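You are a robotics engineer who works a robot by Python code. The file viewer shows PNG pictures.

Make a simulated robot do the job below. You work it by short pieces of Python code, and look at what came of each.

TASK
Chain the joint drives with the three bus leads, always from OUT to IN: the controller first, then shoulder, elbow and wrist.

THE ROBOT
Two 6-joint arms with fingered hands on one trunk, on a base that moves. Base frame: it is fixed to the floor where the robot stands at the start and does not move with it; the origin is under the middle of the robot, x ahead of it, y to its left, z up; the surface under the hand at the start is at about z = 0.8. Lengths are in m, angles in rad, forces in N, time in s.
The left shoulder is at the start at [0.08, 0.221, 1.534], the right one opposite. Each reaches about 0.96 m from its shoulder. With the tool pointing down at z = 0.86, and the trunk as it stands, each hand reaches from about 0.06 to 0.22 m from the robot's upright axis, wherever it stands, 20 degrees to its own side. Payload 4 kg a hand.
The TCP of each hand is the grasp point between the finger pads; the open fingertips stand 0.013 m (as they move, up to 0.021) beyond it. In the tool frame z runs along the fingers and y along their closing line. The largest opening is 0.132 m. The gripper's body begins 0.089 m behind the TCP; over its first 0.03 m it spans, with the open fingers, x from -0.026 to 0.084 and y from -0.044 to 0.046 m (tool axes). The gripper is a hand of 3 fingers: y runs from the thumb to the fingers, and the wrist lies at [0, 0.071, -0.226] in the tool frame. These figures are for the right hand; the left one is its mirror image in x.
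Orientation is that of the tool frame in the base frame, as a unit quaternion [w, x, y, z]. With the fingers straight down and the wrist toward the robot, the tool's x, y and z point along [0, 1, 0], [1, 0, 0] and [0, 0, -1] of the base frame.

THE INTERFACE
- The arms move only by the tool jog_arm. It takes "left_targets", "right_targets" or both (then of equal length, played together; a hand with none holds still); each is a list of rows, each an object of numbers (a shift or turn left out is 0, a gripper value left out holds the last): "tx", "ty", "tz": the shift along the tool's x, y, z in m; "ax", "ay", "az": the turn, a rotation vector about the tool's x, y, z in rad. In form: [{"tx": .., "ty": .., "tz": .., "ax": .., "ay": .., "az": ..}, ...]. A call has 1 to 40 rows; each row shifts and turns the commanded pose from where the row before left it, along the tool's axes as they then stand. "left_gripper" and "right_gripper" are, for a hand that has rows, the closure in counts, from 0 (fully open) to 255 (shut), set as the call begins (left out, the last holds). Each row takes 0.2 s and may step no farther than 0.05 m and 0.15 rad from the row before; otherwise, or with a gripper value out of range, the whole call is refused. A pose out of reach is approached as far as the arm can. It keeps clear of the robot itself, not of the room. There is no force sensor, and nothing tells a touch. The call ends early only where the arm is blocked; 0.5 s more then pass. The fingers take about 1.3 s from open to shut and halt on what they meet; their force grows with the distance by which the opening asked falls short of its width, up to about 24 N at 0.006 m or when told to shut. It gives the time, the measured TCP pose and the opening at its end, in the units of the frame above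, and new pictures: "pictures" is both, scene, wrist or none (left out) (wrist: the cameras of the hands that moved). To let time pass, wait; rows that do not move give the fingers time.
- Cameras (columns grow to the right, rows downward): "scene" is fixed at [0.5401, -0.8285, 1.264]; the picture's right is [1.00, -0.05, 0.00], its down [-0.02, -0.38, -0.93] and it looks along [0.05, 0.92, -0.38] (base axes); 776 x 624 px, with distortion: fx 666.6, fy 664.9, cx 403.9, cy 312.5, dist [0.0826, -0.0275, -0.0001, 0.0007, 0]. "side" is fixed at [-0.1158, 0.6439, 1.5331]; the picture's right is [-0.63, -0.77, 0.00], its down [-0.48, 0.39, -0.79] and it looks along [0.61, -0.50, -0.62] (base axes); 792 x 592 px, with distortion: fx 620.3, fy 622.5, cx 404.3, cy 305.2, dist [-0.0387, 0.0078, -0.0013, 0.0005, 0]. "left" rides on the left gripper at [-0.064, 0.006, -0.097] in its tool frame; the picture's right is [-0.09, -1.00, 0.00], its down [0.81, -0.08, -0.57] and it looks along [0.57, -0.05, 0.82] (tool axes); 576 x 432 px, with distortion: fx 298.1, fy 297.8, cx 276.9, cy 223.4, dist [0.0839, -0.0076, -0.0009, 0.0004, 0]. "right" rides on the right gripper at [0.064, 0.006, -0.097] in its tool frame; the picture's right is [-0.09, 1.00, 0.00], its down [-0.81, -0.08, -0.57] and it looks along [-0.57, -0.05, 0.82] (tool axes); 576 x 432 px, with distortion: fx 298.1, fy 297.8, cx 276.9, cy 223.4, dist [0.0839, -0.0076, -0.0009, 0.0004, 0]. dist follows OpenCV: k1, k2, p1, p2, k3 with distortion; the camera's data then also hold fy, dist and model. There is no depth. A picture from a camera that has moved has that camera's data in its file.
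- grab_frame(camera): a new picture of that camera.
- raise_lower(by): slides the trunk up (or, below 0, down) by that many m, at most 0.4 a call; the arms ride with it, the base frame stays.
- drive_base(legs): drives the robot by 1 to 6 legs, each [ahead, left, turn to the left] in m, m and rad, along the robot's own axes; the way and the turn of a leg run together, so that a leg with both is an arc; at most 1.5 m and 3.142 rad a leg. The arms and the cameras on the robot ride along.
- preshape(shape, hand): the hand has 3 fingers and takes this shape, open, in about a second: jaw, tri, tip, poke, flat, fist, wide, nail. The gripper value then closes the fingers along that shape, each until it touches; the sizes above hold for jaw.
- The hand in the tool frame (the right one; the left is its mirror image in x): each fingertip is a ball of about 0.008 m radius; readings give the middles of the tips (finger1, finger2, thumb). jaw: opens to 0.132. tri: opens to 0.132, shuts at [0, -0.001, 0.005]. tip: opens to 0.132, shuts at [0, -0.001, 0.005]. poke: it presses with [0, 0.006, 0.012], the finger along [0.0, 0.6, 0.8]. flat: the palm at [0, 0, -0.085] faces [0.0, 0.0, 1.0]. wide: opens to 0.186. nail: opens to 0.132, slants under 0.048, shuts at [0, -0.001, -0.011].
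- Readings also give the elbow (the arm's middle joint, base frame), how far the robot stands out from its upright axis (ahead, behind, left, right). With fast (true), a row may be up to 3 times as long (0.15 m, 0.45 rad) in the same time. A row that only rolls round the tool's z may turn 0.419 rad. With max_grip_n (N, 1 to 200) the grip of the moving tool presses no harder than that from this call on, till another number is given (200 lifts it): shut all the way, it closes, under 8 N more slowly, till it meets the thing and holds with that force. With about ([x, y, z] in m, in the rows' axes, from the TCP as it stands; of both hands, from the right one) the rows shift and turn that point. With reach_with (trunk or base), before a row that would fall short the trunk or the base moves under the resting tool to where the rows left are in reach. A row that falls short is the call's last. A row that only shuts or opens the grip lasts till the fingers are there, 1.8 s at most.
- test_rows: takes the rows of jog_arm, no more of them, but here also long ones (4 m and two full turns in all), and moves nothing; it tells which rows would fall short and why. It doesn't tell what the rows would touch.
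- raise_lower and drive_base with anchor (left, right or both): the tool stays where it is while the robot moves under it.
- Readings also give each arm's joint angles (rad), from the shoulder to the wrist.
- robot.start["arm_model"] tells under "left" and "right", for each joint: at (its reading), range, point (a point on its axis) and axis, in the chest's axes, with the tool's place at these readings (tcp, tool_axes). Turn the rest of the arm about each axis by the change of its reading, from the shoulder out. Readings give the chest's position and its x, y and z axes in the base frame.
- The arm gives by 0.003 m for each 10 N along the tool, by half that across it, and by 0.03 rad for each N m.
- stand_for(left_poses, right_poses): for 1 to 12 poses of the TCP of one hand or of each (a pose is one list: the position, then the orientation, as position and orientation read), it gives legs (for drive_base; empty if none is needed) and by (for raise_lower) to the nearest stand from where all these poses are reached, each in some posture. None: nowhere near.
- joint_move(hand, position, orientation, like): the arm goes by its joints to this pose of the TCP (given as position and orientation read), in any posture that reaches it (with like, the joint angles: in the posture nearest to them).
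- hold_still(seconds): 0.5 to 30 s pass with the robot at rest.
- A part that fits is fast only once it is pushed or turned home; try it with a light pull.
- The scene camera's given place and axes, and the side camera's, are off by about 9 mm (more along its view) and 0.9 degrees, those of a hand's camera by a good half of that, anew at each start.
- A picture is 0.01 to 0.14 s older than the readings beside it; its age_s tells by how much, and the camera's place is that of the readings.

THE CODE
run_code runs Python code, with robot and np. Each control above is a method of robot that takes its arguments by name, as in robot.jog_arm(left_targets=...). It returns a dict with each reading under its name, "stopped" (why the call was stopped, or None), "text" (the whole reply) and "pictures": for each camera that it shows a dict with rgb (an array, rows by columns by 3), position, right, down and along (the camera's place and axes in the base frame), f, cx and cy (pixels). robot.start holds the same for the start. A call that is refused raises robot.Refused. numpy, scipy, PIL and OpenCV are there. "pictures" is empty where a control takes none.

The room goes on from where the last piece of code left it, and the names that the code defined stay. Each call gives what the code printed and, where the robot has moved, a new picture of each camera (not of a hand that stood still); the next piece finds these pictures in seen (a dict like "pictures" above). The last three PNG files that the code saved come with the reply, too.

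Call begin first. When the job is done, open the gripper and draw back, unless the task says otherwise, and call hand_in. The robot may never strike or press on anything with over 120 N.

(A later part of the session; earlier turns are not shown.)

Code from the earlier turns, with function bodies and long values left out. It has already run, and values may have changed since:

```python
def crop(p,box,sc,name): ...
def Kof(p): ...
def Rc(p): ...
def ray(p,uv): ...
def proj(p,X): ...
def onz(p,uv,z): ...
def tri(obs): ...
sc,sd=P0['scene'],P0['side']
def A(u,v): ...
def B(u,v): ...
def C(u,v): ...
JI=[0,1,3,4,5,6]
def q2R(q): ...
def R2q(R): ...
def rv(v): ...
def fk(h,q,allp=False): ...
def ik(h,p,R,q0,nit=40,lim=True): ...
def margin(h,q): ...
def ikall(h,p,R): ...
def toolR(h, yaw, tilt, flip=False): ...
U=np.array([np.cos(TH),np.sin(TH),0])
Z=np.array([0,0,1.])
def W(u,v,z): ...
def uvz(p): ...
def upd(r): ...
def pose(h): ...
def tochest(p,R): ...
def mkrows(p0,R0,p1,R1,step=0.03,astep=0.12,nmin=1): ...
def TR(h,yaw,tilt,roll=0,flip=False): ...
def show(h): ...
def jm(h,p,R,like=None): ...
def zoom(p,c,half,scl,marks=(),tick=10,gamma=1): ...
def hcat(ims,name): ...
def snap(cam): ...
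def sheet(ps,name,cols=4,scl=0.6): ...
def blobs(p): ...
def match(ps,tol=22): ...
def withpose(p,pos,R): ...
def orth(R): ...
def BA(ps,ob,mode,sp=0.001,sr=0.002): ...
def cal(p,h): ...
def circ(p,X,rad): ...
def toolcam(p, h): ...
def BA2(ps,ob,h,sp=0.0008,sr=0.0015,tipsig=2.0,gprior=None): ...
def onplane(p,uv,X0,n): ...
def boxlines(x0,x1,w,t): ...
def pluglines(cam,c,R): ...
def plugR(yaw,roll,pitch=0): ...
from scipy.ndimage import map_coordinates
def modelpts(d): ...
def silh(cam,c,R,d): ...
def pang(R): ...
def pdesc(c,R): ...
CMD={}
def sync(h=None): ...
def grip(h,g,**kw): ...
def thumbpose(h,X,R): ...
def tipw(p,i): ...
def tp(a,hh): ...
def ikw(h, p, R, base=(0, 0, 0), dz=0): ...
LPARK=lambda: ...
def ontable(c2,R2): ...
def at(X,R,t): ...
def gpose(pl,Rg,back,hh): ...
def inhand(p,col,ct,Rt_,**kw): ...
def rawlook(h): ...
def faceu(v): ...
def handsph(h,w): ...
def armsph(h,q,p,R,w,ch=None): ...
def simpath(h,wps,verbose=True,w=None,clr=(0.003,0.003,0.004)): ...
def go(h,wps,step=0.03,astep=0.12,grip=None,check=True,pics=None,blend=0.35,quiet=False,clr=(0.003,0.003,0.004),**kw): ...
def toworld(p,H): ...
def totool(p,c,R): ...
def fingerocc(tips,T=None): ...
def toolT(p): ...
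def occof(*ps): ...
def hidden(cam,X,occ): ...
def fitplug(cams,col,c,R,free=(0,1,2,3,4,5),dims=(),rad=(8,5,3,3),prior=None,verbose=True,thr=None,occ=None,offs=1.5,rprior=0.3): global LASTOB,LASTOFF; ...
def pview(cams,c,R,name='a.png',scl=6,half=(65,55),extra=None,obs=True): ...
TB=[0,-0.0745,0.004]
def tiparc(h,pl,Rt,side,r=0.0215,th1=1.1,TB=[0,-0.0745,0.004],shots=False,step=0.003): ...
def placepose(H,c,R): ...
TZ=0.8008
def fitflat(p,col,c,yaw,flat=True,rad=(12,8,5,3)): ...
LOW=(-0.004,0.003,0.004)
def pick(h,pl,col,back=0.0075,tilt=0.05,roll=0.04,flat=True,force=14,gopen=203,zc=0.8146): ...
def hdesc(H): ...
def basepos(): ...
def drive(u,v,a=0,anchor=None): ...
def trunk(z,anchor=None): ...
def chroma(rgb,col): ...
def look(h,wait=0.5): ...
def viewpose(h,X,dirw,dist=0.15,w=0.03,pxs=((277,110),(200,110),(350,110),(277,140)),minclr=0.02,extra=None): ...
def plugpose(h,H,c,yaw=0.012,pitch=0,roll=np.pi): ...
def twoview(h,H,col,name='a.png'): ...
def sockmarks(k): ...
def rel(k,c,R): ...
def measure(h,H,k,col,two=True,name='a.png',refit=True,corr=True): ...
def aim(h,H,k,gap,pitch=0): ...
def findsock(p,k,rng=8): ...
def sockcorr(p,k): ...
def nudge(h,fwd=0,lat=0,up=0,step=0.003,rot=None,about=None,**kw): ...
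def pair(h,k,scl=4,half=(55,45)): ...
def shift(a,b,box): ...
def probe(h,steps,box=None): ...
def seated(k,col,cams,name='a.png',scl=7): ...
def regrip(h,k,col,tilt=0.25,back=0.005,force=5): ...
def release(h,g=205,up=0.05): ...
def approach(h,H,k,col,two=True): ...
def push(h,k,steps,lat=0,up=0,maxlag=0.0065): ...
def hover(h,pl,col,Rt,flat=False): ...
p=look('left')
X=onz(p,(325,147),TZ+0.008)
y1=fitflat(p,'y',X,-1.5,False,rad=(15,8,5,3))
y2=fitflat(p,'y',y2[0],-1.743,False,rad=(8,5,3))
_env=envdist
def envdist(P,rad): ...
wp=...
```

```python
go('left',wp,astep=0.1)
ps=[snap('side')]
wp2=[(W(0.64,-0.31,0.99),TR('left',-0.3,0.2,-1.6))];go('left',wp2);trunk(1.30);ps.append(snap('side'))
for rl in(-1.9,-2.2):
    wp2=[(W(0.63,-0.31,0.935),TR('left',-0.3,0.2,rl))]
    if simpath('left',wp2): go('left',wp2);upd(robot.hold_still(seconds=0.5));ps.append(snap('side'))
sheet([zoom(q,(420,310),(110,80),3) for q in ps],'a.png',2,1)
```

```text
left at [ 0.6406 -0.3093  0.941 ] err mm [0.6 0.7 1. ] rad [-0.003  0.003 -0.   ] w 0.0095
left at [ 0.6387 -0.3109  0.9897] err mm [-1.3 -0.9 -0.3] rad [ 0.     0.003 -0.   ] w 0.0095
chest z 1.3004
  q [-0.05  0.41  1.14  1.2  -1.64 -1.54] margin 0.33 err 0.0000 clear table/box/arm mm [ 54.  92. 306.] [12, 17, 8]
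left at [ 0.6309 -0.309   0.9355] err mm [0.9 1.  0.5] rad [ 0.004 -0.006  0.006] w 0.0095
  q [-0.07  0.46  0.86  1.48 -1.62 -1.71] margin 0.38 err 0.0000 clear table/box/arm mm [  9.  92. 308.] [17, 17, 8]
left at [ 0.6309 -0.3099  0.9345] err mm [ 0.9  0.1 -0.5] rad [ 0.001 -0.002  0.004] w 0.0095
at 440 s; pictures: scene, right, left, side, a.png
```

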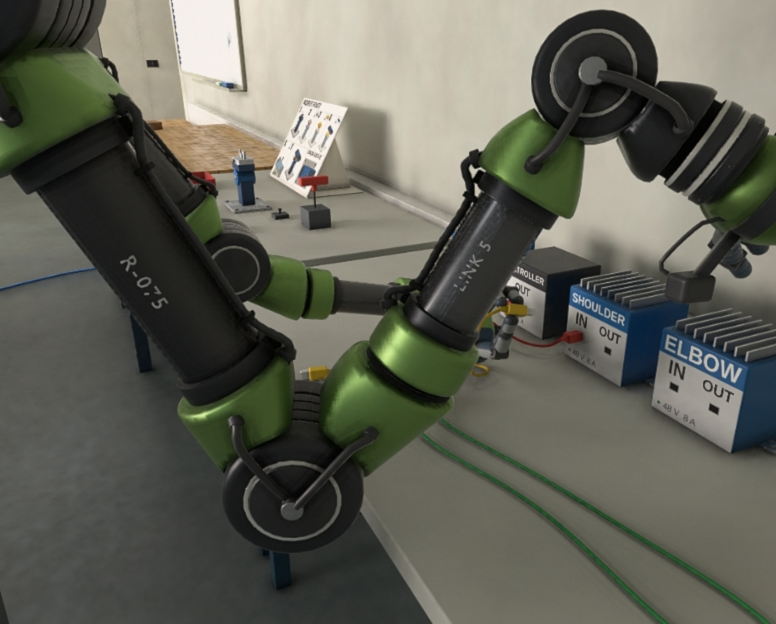

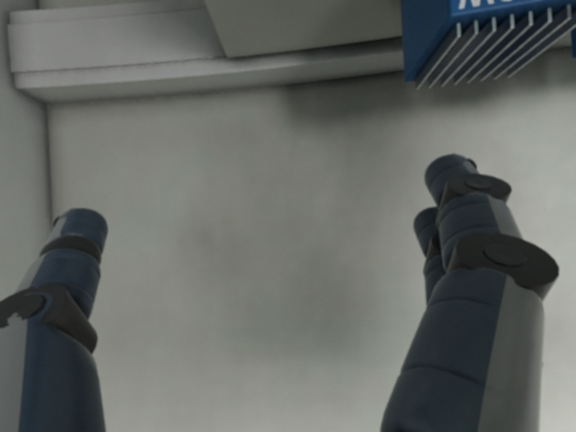

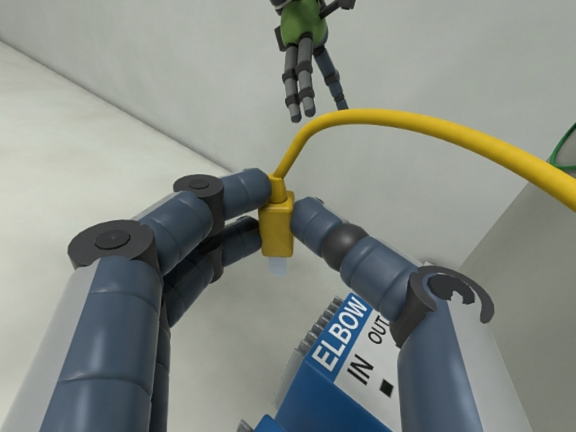

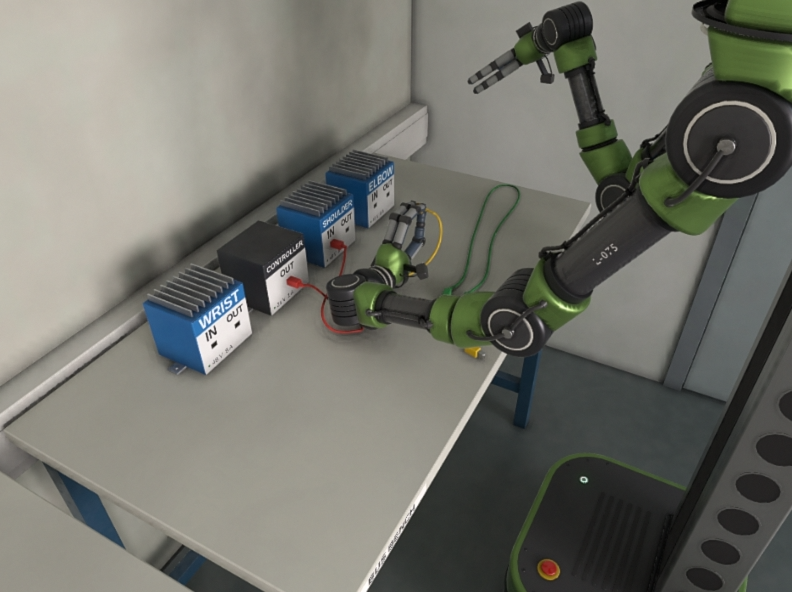

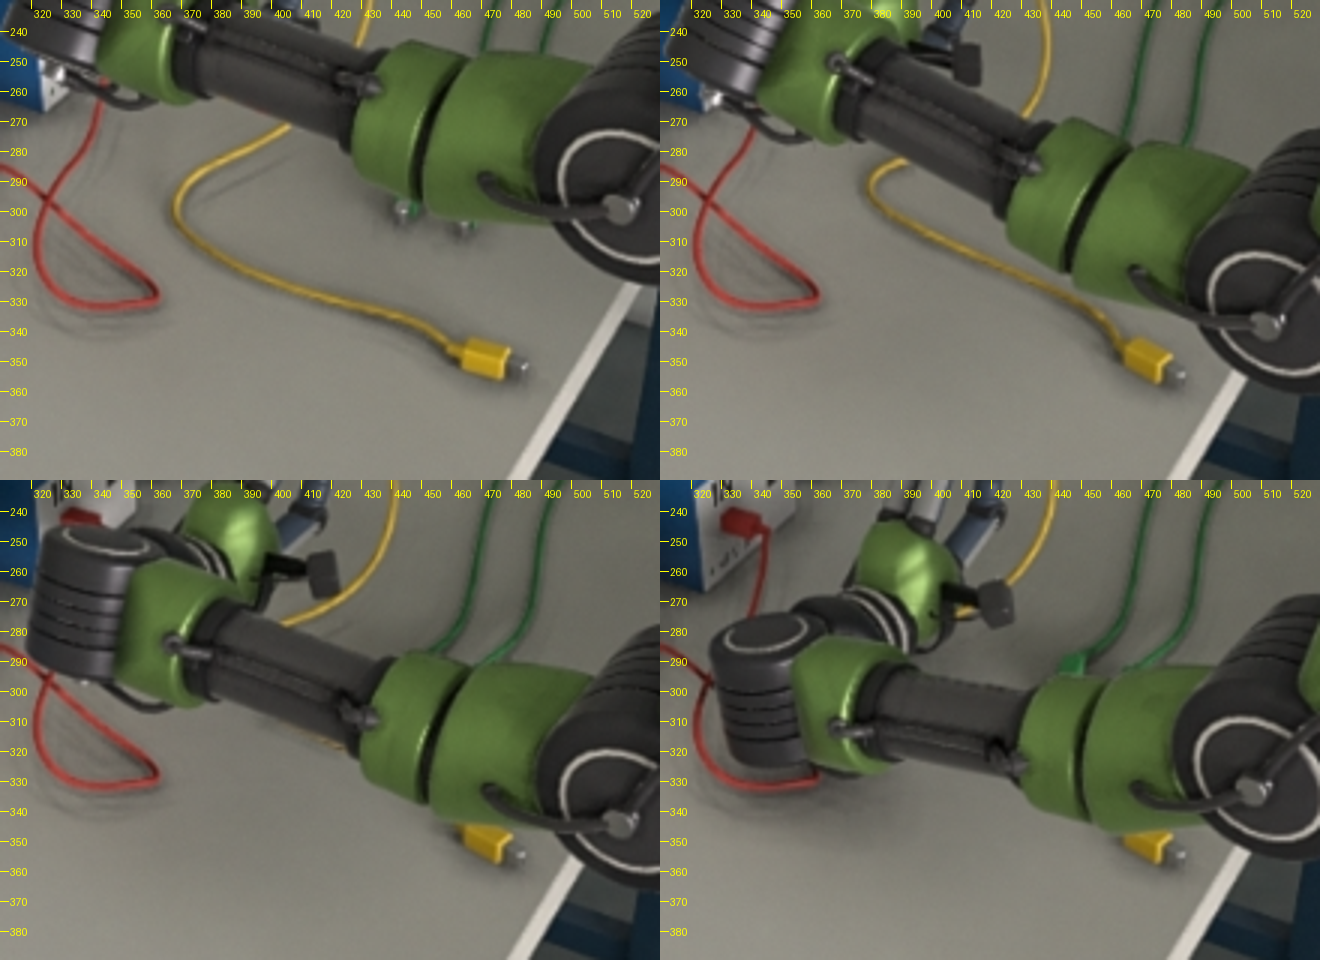

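```python
go('left',[(W(0.64,-0.31,0.95),TR('left',-0.3,0.2,-1.6))])
trunk(1.365)
wp=[(W(0.65,-0.33,0.97),TR('left',-0.45,0.3,-1.0)),(W(0.66,-0.35,0.93),TR('left',-0.6,0.3,-0.5)),(W(0.68,-0.38,0.86),TR('left',-0.7,0.05,0))]
print(simpath('left',wp));go('left',wp,step=0.02)
go('left',(W(0.68,-0.38,0.8162),TR('left',-0.7,0.05,0)),step=0.007,clr=LOW)
grip('left',190);go('left',(CMD['left'][0]+Z*0.045,CMD['left'][1]),step=0.01,clr=LOW);p=look('left')
```

```text
left at [ 0.638  -0.3105  0.9495] err mm [-2.  -0.5 -0.5] rad [0.003 0.002 0.005] w 0.0095
chest z 1.3645
  q [-0.23  0.48  1.49  0.32 -1.78 -1.46] margin 0.23 err 0.0000 clear table/box/arm mm [143. 128. 282.] [2, 2, 9]
  q [-0.43  0.51  1.45 -0.17 -1.7  -1.61] margin 0.23 err 0.0000 clear table/box/arm mm [110. 108. 262.] [0, 2, 10]
  q [-0.65  0.74  0.86 -0.69 -1.53 -1.59] margin 0.23 err 0.0000 clear table/box/arm mm [ 44.  83. 132.] [4, 2, 17]
True
left at [ 0.6809 -0.3791  0.8588] err mm [ 0.9  0.9 -1.2] rad [ 0.    -0.003 -0.003] w 0.0092
left at [ 0.6806 -0.3804  0.8168] err mm [ 0.6 -0.4  0.6] rad [ 0.    -0.003 -0.003] w 0.0092
grip 190 w 0.0349 [[-0.0124, 0.0248, 0.0052], [0.0123, 0.0247, 0.0052], [-0.0004, -0.0258, 0.004]]
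left at [ 0.6819 -0.3805  0.8611] err mm [ 1.7 -0.4 -0.3] rad [ 0.003 -0.001 -0.004] w 0.0349
at 453 s; pictures: scene, right, left, side
```

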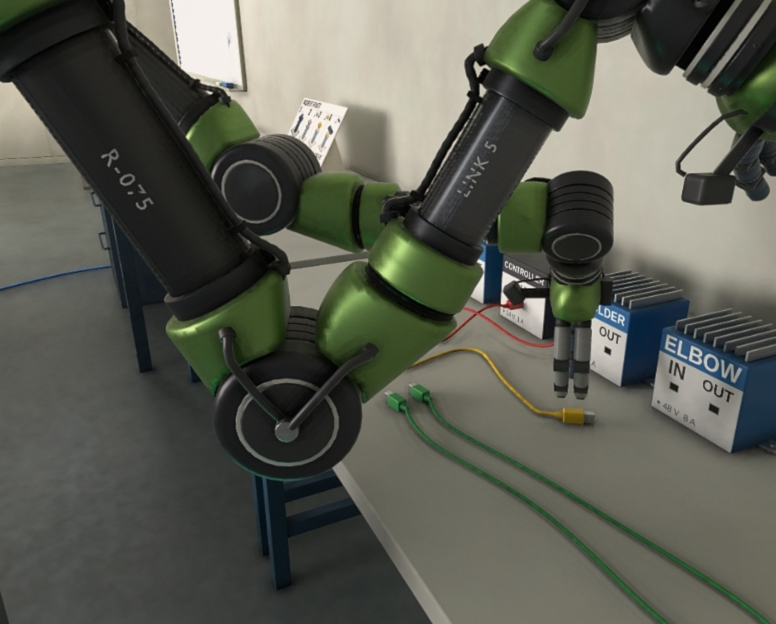

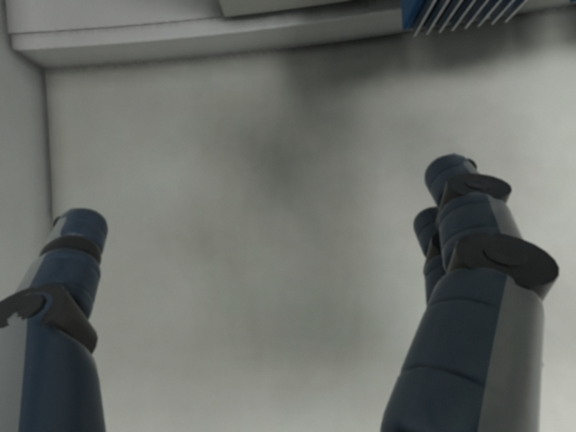

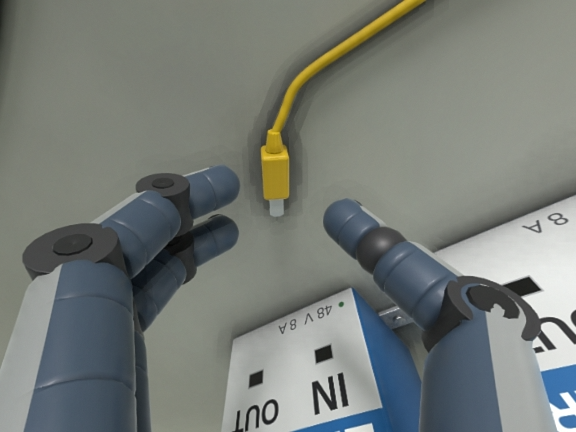

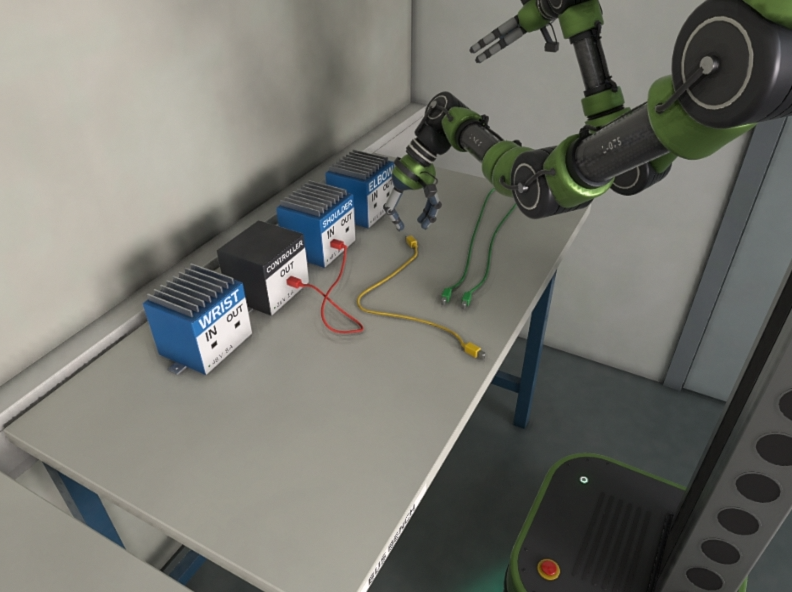

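```python
y1=fitflat(p,'y',onz(p,(275,172),TZ+0.008),-0.55,False)
go('left',[(W(0.66,-0.33,0.95),TR('left',-0.7,0.3)),(W(0.62,-0.05,1.02),TR('left',-0.4,0.6)),(W(0.62,0.08,1.08),TR('left',-0.1,0.75))],grip=0)
Rtr=TR('right',0.3,0.2,0.16)
wp=[(W(0.68,-0.45,1.0),TR('right',0.3,0.45,0.1)),at(np.r_[y1[0][:2],TZ+0.07],Rtr,TB)]
print(simpath('right',wp));go('right',wp)
y1,p=hover('right',y1,'y',Rtr)
ims=tiparc('right',y1,Rtr,-1,r=0.0210,shots=True)
p=look('right');sheet([zoom(q,(110,200),(110,100),2) for q in ims+[p]],'a.png',3,1)
```

```text
fit n [67] med 0.21 c [ 0.6855 -0.3851  0.8085] yaw,roll,pitch [-0.582  1.571  0.   ] {} sig [0.0001 0.0001 0.0052] off [0. 0.]
left at [0.6214 0.0807 1.0772] err mm [ 1.4  0.7 -2.8] rad [-0.003 -0.001  0.003] w 0.1317
  q [-0.13  0.33  1.92 -0.54 -1.72 -1.78] margin 0.29 err 0.0002 clear table/box/arm mm [177. 108. 317.] [18, 0, 18]
  q [-0.39  0.41  1.51 -0.56 -1.76 -1.55] margin 0.25 err 0.0003 clear table/box/arm mm [ 61.  98. 242.] [0, 0, 17]
True
right at [ 0.6624 -0.3154  0.8888] err mm [-0.9  0.2  2.3] rad [ 0.    -0.002  0.005] w 0.131
right at [ 0.6634 -0.3152  0.8594] err mm [0.2 0.4 0.9] rad [ 0.    -0.002  0.007] w 0.131
fit n [70] med 0.51 c [ 0.6869 -0.3861  0.8085] yaw,roll,pitch [-0.602  1.571  0.   ] {} sig [0.0001 0.0001 0.0054] off [0. 0.]
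right at [ 0.6614 -0.3195  0.8471] err mm [-1.   0.3  1.7] rad [-0.001  0.002 -0.004] w 0.131
right at [ 0.6578 -0.3278  0.8376] err mm [1.  0.3 1.3] rad [-0.007 -0.002 -0.005] w 0.131
right at [ 0.655  -0.3336  0.8347] err mm [ 1.4 -0.9  1.4] rad [-0.009 -0.002 -0.005] w 0.1298
right at [ 0.6523 -0.3377  0.8285] err mm [ 1.2 -1.4 -0.3] rad [-0.003 -0.    -0.002] w 0.1308
right at [ 0.6522 -0.338   0.8258] err mm [ 2.  -0.4 -0.3] rad [-0.003 -0.    -0.004] w 0.1308
right at [ 0.6461 -0.3427  0.86  ] err mm [-0.7 -0.1 -1.1] rad [-0.001 -0.002 -0.004] w 0.1308
at 472 s; pictures: scene, right, left, side, a.png
```

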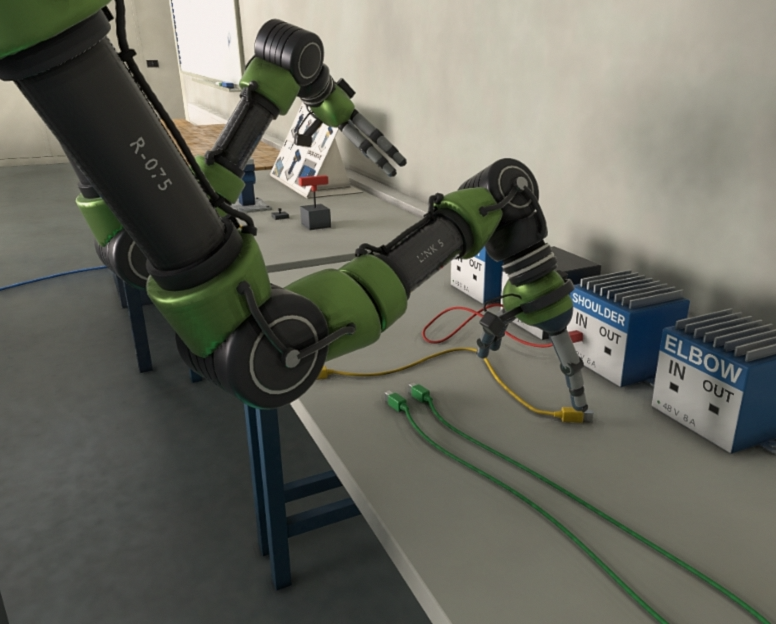

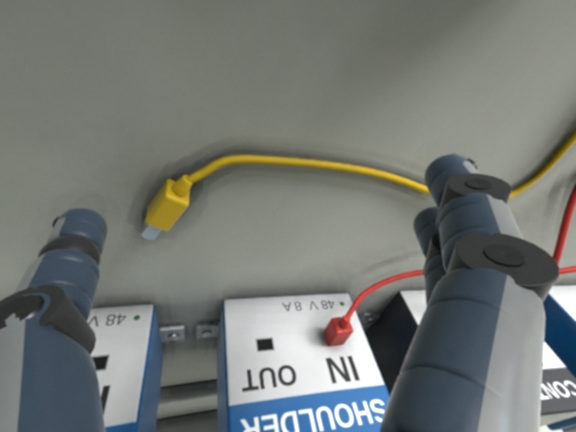

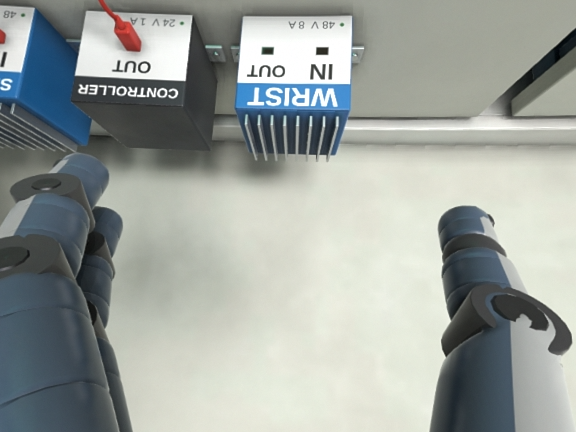

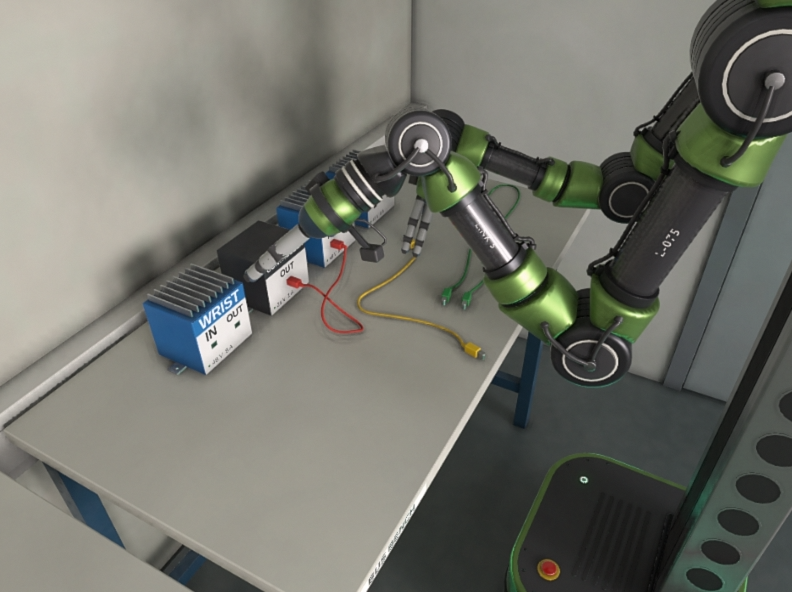

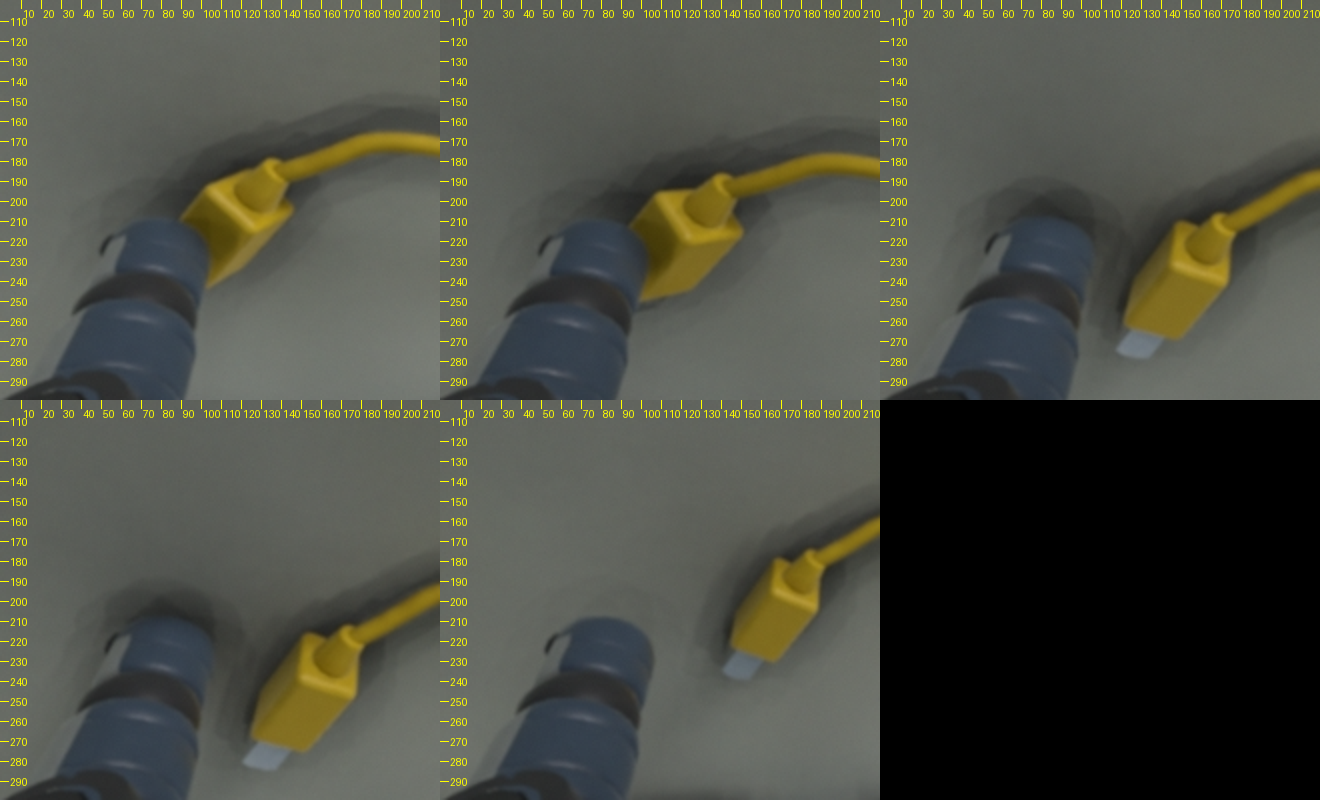

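```python
def stroke(h,pl,Rt,side,segs,TB=[0,-0.0745,0.004],step=0.003,shots=True,rot=None):
    c,R=pl;f=R[:,0]*[1,1,0];f/=np.linalg.norm(f);d=np.cross(Z,f)*side
    piv=np.r_[c[:2],TZ]+d*0.0067;ax=np.cross(Z,d)
    def P(q):
        Rr=Rt if len(q)<3 else rv(ax*q[2])@Rt
        return at(piv+(d*q[0]+Z*q[1])/1000,Rr,TB)
    q0=segs[0][0];go(h,P((q0[0],29)+tuple(q0[2:])),clr=LOW,quiet=True);ims=[]
    for sg in segs:
        go(h,[P(q) for q in sg],step=step,astep=0.1,blend=0,clr=LOW)
        if shots: ims.append(look(h,0))
    p,R_=CMD[h];go(h,[(p+d*0.006+Z*0.003,R_),(p+d*0.006+Z*0.035,R_)],step=0.01,clr=LOW,quiet=True)
    return ims
y1,p=hover('right',y1,'y',Rtr)
ims=stroke('right',y1,Rtr,-1,[[(-3,20.5),(3,20.3),(8,18.8),(11.5,16.8)],[(12.5,14.5)],[(13,12)],[(13.5,9.8)]])
p=look('right');sheet([zoom(q,(110,220),(80,70),3) for q in ims+[p]],'a.png',3,1)
```

```text
right at [ 0.6656 -0.3163  0.8582] err mm [ 1.   0.3 -0.3] rad [-0.003 -0.    -0.002] w 0.1308
fit n [69] med 0.29 c [ 0.6867 -0.3832  0.8085] yaw,roll,pitch [-0.503  1.571  0.   ] {} sig [0.0001 0.0001 0.0043] off [0. 0.]
right at [ 0.6557 -0.3296  0.835 ] err mm [0.2 0.1 1.7] rad [-0.012 -0.002  0.001] w 0.1308
right at [ 0.6556 -0.3318  0.8302] err mm [ 0.5 -1.2 -0.8] rad [-0.001  0.003  0.005] w 0.1305
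right at [ 0.6565 -0.3308  0.8281] err mm [ 1.7  0.2 -0.4] rad [-0.002  0.001  0.006] w 0.1307
right at [ 0.6549 -0.3321  0.8261] err mm [ 0.3 -0.7 -0.2] rad [-0.002  0.001  0.006] w 0.1307
at 481 s; pictures: scene, right, side, a.png
```

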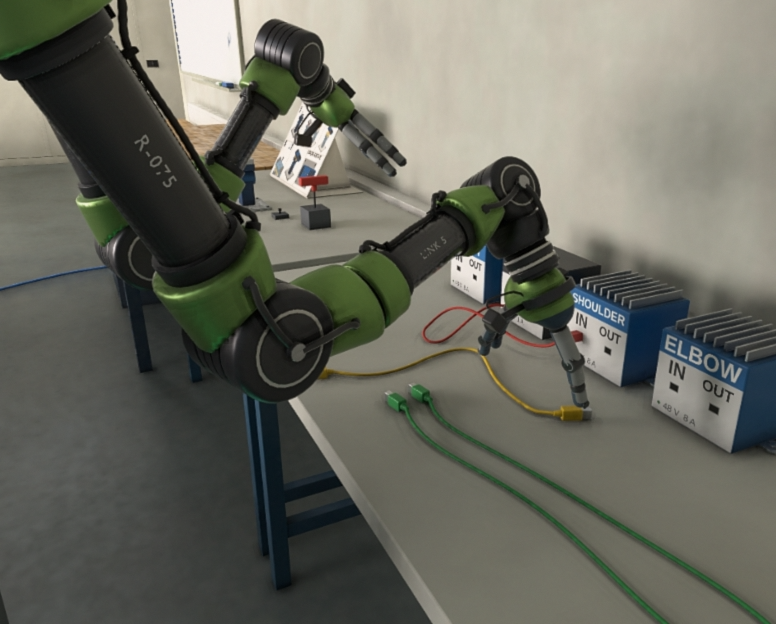

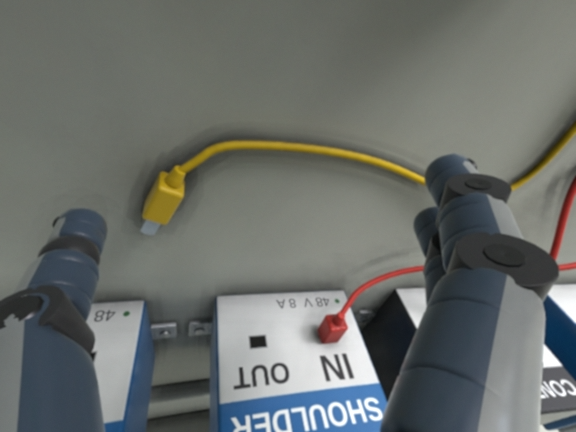

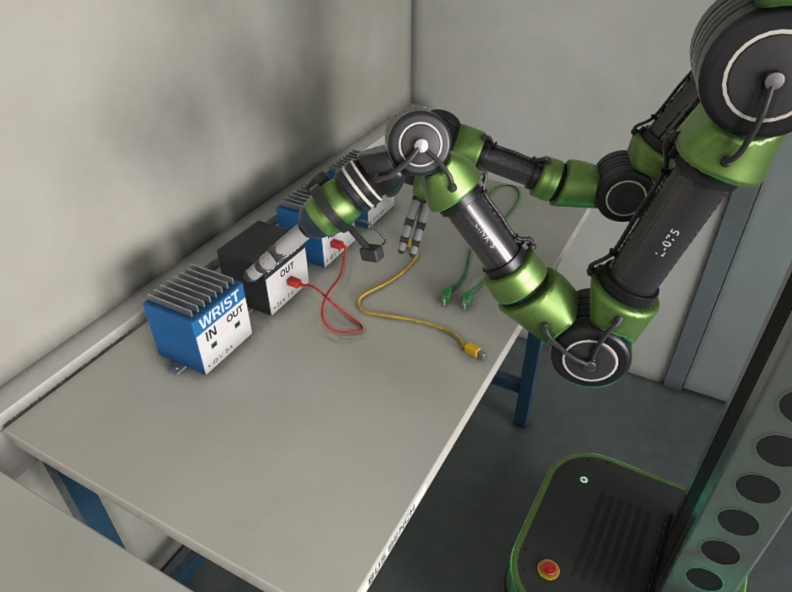

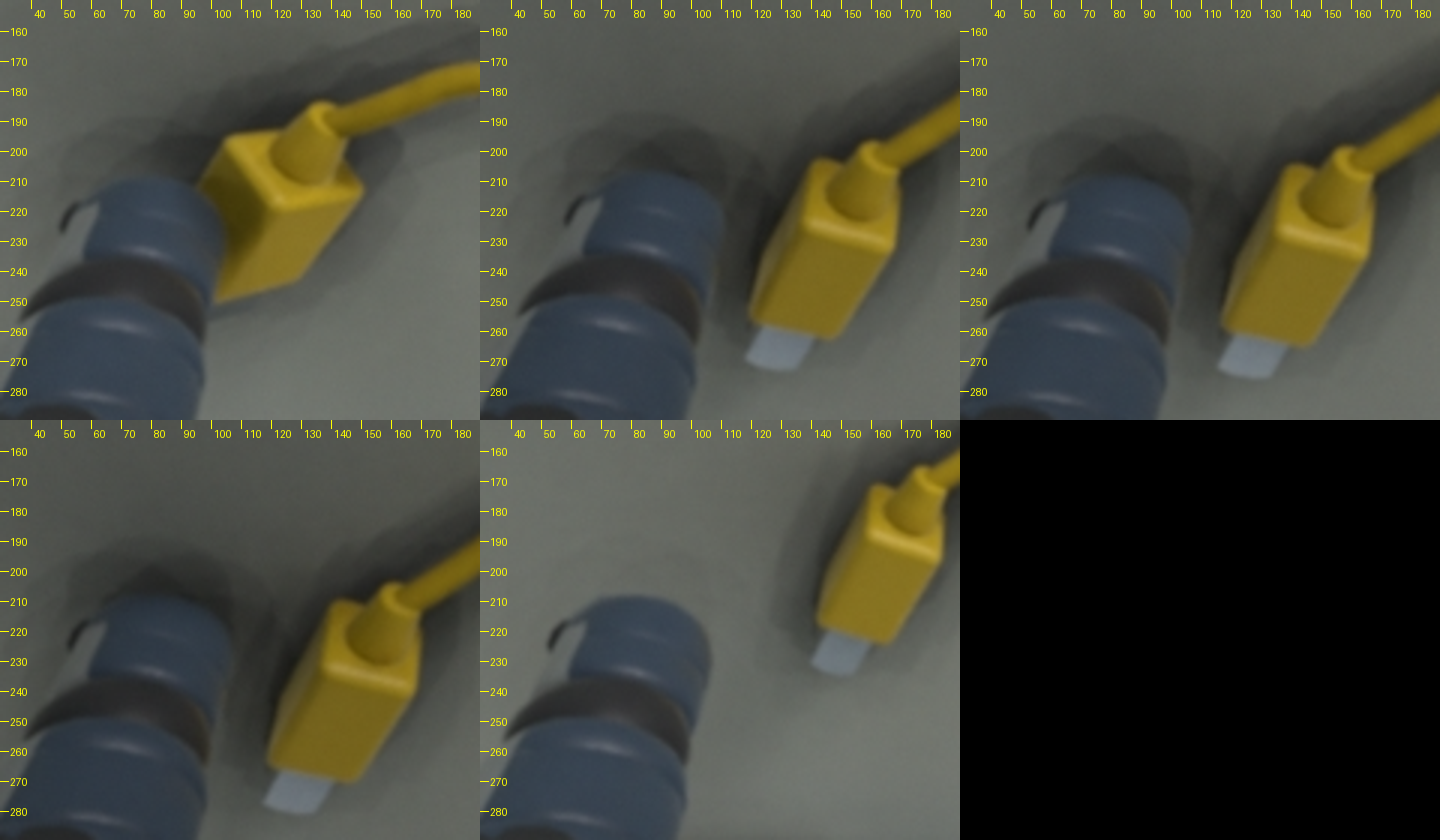

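```python
from PIL import Image
for c in ['scene','side','right']:
    r=robot.grab_frame(camera=c)
    Image.fromarray(r['pictures'][c]['rgb']).save(f'{c}.png')
print(y1,y2)
```

```text
crop (p, box, sc, name)
least_squares (fun, x0, jac='2-point', bounds=(-inf, inf), method='trf', ftol=1e-08, xtol=1e-08, gtol=1e-08, x_scale=None, loss='linear', f_scale=1.0, diff_step=None, tr_solver=None, tr_options=None, jac_sparsity=None, max_nfev=None, verbose=0, args=(), kwargs=None, callback=None, workers=None)
Kof (p)
Rc (p)
ray (p, uv)
proj (p, X)
onz (p, uv, z)
tri (obs)
A (u, v)
B (u, v)
C (u, v)
q2R (q)
R2q (R)
rv (v)
fk (h, q, allp=False)
ik (h, p, R, q0, nit=40, lim=True)
margin (h, q)
ikall (h, p, R)
toolR (h, yaw, tilt, flip=False)
W (u, v, z)
uvz (p)
upd (r)
pose (h)
tochest (p, R)
mkrows (p0, R0, p1, R1, step=0.03, astep=0.12, nmin=1)
simpath (h, wps, verbose=True, w=None, clr=(0.003, 0.003, 0.004))
TR (h, yaw, tilt, roll=0, flip=False)
show (h)
go (h, wps, step=0.03, astep=0.12, grip=None, check=True, pics=None, blend=0.35, quiet=False, clr=(0.003, 0.003, 0.004), **kw)
jm (h, p, R, like=None)
zoom (p, c, half, scl, marks=(), tick=10, gamma=1)
hcat (ims, name)
snap (cam)
sheet (ps, name, cols=4, scl=0.6)
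blobs (p)
match (ps, tol=22)
tp (a, hh)
withpose (p, pos, R)
orth (R)
BA (ps, ob, mode, sp=0.001, sr=0.002)
cal (p, h)
BA2 (ps, ob, h, sp=0.0008, sr=0.0015, tipsig=2.0, gprior=None)
circ (p, X, rad)
toolcam (p, h)
onplane (p, uv, X0, n)
boxlines (x0, x1, w, t)
pluglines (cam, c, R)
plugR (yaw, roll, pitch=0)
look (h, wait=0.5)
map_coordinates (input, coordinates, output=None, order=3, mode='constant', cval=0.0, prefilter=True)
chroma (rgb, col)
modelpts (d)
silh (cam, c, R, d)
fitplug (cams, col, c, R, free=(0, 1, 2, 3, 4, 5), dims=(), rad=(8, 5, 3, 3), prior=None, verbose=True, thr=None, occ=None, offs=1.5, rprior=0.3)
pang (R)
pdesc (c, R)
pview (cams, c, R, name='a.png', scl=6, half=(65, 55), extra=None, obs=True)
sync (h=None)
grip (h, g, **kw)
thumbpose (h, X, R)
tipw (p, i)
ikw (h, p, R, base=(0, 0, 0), dz=0)
LPARK ()
ontable (c2, R2)
at (X, R, t)
gpose (pl, Rg, back, hh)
inhand (p, col, ct, Rt_, **kw)
rawlook (h)
faceu (v)
handsph (h, w)
envdist (P, rad)
armsph (h, q, p, R, w, ch=None)
toworld (p, H)
totool (p, c, R)
fingerocc (tips, T=None)
toolT (p)
occof (*ps)
hidden (cam, X, occ)
placepose (H, c, R)
fitflat (p, col, c, yaw, flat=True, rad=(12, 8, 5, 3))
pick (h, pl, col, back=0.0075, tilt=0.05, roll=0.04, flat=True, force=14, gopen=203, zc=0.8146)
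hdesc (H)
basepos ()
drive (u, v, a=0, anchor=None)
trunk (z, anchor=None)
_chroma (rgb, col)
viewpose (h, X, dirw, dist=0.15, w=0.03, pxs=((277, 110), (200, 110), (350, 110), (277, 140)), minclr=0.02, extra=None)
plugpose (h, H, c, yaw=0.012, pitch=0, roll=3.141592653589793)
twoview (h, H, col, name='a.png')
sockcorr (p, k)
sockmarks (k)
rel (k, c, R)
measure (h, H, k, col, two=True, name='a.png', refit=True, corr=True)
aim (h, H, k, gap, pitch=0)
findsock (p, k, rng=8)
nudge (h, fwd=0, lat=0, up=0, step=0.003, rot=None, about=None, **kw)
pair (h, k, scl=4, half=(55, 45))
shift (a, b, box)
probe (h, steps, box=None)
seated (k, col, cams, name='a.png', scl=7)
regrip (h, k, col, tilt=0.25, back=0.005, force=5)
release (h, g=205, up=0.05)
approach (h, H, k, col, two=True)
push (h, k, steps, lat=0, up=0, maxlag=0.0065)
hover (h, pl, col, Rt, flat=False)
_env (P, rad)
stroke (h, pl, Rt, side, segs, TB=[0, -0.0745, 0.004], step=0.003, shots=True, rot=None)
(array([ 0.7811, -0.0902,  0.8085]), array([[ 0.9941,  0.    , -0.1089],
       [-0.1089,  0.    , -0.9941],
       [ 0.    ,  1.    ,  0.    ]])) (array([0.4564, 0.0538, 0.8085]), array([[ 0.2244,  0.    , -0.9745],
       [-0.9745,  0.    , -0.2244],
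       [ 0.    ,  1.    ,  0.    ]]))
at 481 s; pictures: scene.png, side.png, right.png
```

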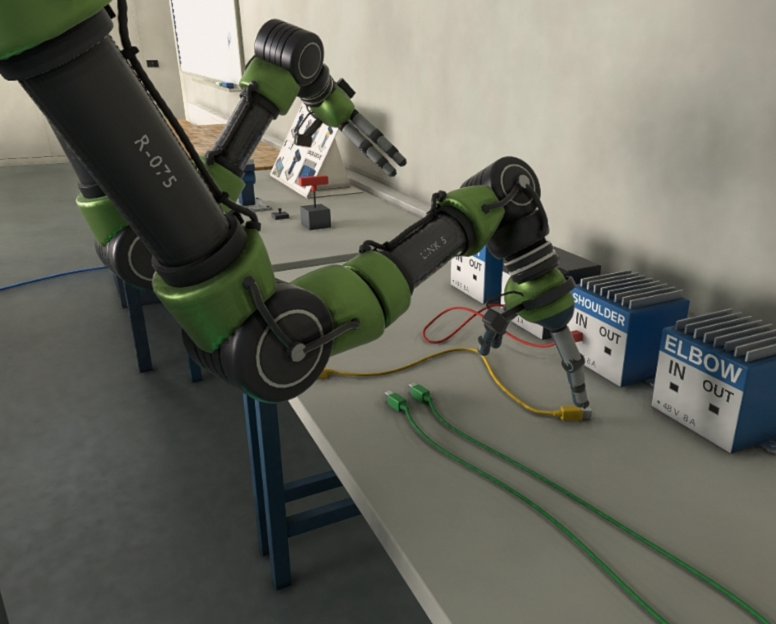

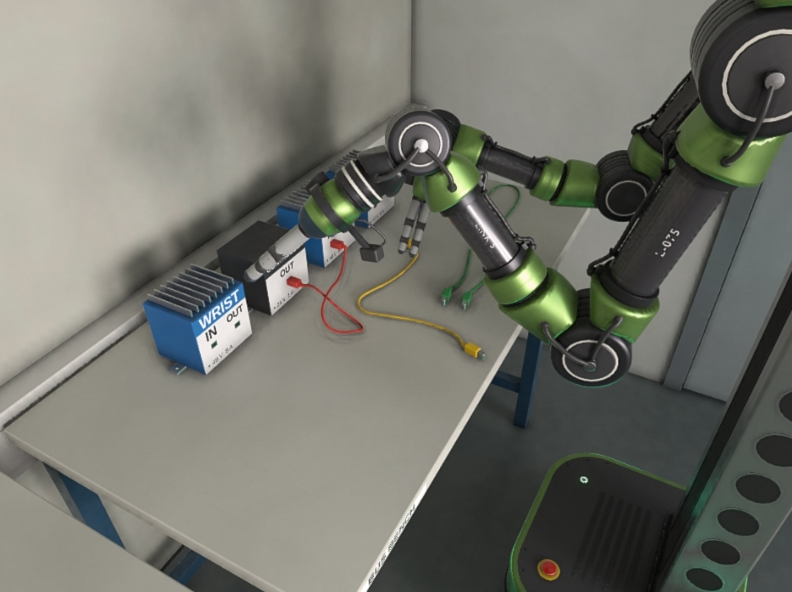

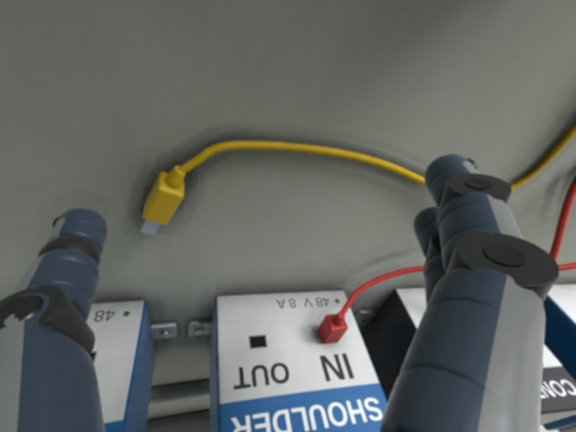

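```python
p=look('right')
y1=fitflat(p,'y',W(0.688,-0.380,0.81),-0.45,False)
ch=chroma(p['rgb'],'y');print(ch.shape,ch.max(),np.percentile(ch,[50,90,99]))
from scipy import ndimage as ndi
def trace(p,col,start,dirw,n=20,ds=0.008,z=None):
    z=TZ+0.0028 if z is None else z
    ch=chroma(p['rgb'],col);X=np.r_[start[:2],z];d=np.r_[dirw[:2],0];d/=np.linalg.norm(d);out=[];ws=[]
    for i in range(n):
        X=X+d*ds;nrm=np.cross(Z,d);s=np.arange(-0.009,0.00901,0.0002)
        uv=np.array([proj(p,X+nrm*t)[0] for t in s])
        val=map_coordinates(ch,[uv[:,1],uv[:,0]],order=1);pk=val.max();bg=np.percentile(val,15)
        if pk-bg<0.25*np.percentile(ch,99.5): break
        m=val>(pk+bg)/2;lab,nl=ndi.label(m);j=min(range(1,nl+1),key=lambda j:abs(s[lab==j].mean()));m=lab==j
        Xn=X+nrm*s[m].mean();ws.append(m.sum()*0.2)
        if out: d=Xn-out[-1];d/=np.linalg.norm(d)
        X=Xn;out.append(X)
    return np.array(out),np.array(ws)
cb,ws=trace(p,'y',y1[0]-y1[1][:,0]*0.022,-y1[1][:,0],20,0.006)
print(np.round(uvz(cb),4));print(ws)
zoom(p,(240,180),(130,70),4,marks=[proj(p,cb)]+pluglines(p,*y1)).save('a.png') if hasattr(zoom(p,(240,180),(13,7),1),'save') else hcat([zoom(p,(240,180),(130,70),4,marks=[proj(p,cb)]+pluglines(p,*y1))],'a.png')
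```

```text
fit n [58] med 0.22 c [ 0.6883 -0.3786  0.8085] yaw,roll,pitch [-0.406  1.571  0.   ] {} sig [0.0001 0.0001 0.0055] off [0. 0.]
(432, 576) 124.36726 [ 3.3857  6.597  73.1   ]
[[ 0.6649 -0.3621  0.8036]
 [ 0.6603 -0.3575  0.8036]
 [ 0.6564 -0.353   0.8036]
 [ 0.6538 -0.3473  0.8036]
 [ 0.6523 -0.3413  0.8036]
 [ 0.6514 -0.3354  0.8036]
 [ 0.651  -0.3294  0.8036]
 [ 0.6505 -0.3234  0.8036]
 [ 0.6501 -0.3174  0.8036]
 [ 0.6501 -0.3114  0.8036]
 [ 0.65   -0.3054  0.8036]
 [ 0.6499 -0.2994  0.8036]
 [ 0.6501 -0.2934  0.8036]
 [ 0.6505 -0.2874  0.8036]
 [ 0.6509 -0.2814  0.8036]
 [ 0.6514 -0.2754  0.8036]
 [ 0.652  -0.2695  0.8036]
 [ 0.653  -0.2635  0.8036]
 [ 0.6539 -0.2576  0.8036]
 [ 0.655  -0.2517  0.8036]]
[4.6 4.6 4.2 4.6 4.4 4.2 4.2 4.2 4.  4.  4.2 4.2 4.  4.  4.  4.  4.  4.  3.8 3.8]
at 482 s; pictures: scene, side, a.png
```

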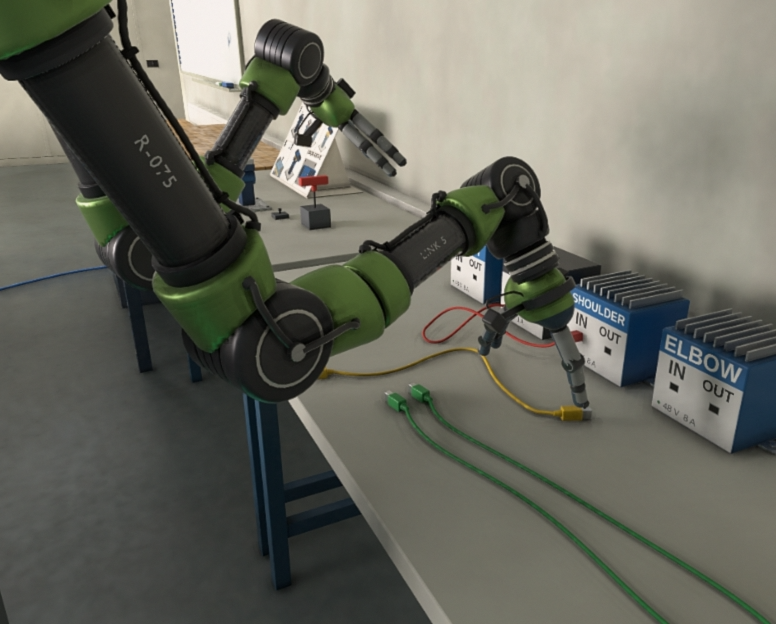

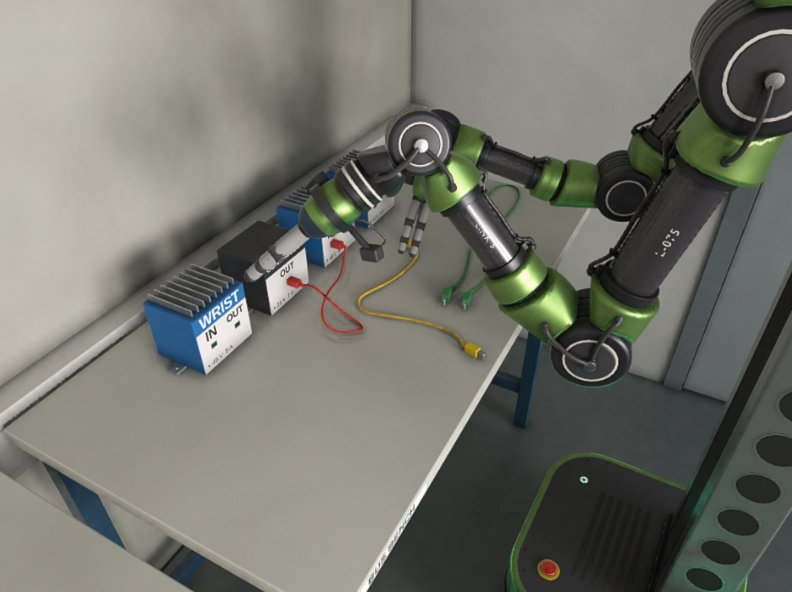

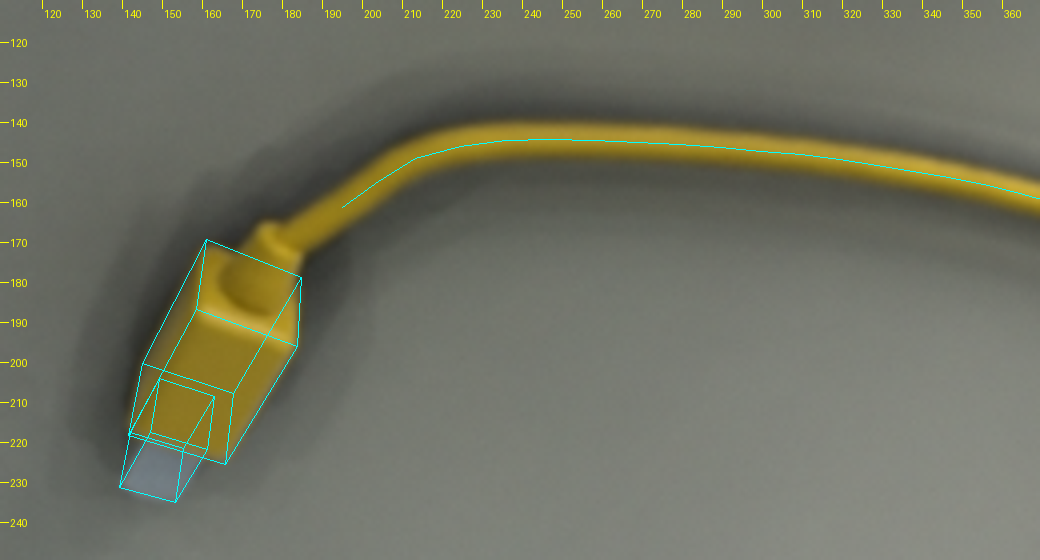

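```python
Rr=TR('right',0.3,0.3,0.13)
X0=cb[2].copy();t=cb[1]-cb[3];t/=np.linalg.norm(t);dl=np.cross(Z,t)
print(uvz(X0),uvz(t),uvz(dl))
PT=lambda s,hh:at(np.r_[(X0+dl*s)[:2],TZ+hh],Rr,TB)
go('right',[PT(-0.0025,0.04),PT(-0.0025,0.018)],step=0.012,clr=LOW)
p=look('right');print(p['tips'])
Tp,TRr=toolT(p);tb=Tp+TRr@np.array(TB);print('thumb by cam',uvz(tb))
y1=fitflat(p,'y',y1[0],pang(y1[1])[0],False)
cb2,ws=trace(p,'y',y1[0]-y1[1][:,0]*0.022,-y1[1][:,0],8,0.006);print(np.round(uvz(cb2),4))
hcat([zoom(p,(100,210),(100,80),5,marks=[proj(p,cb)]+pluglines(p,*y1)+[circ(p,tb,0.008)])],'a.png')
```

```text
[ 0.6564 -0.353   0.8036] [ 0.5388 -0.8424  0.    ] [0.8424 0.5388 0.    ]
right at [ 0.6314 -0.2835  0.8311] err mm [-0.   1.  -1.1] rad [-0.     0.003  0.001] w 0.1307
[[ 0.0124  0.0741  0.0047]
 [-0.012   0.0742  0.005 ]
 [-0.0004 -0.0751  0.0041]]
thumb by cam [ 0.6543 -0.3526  0.8182]
fit n [15] med 0.17 c [ 0.688  -0.3784  0.8085] yaw,roll,pitch [-0.405  1.571  0.   ] {} sig [0.0005 0.0008 0.0733] off [0. 0.]
[[ 0.6607 -0.371   0.8036]]
at 484 s; pictures: scene, right, side, a.png
```

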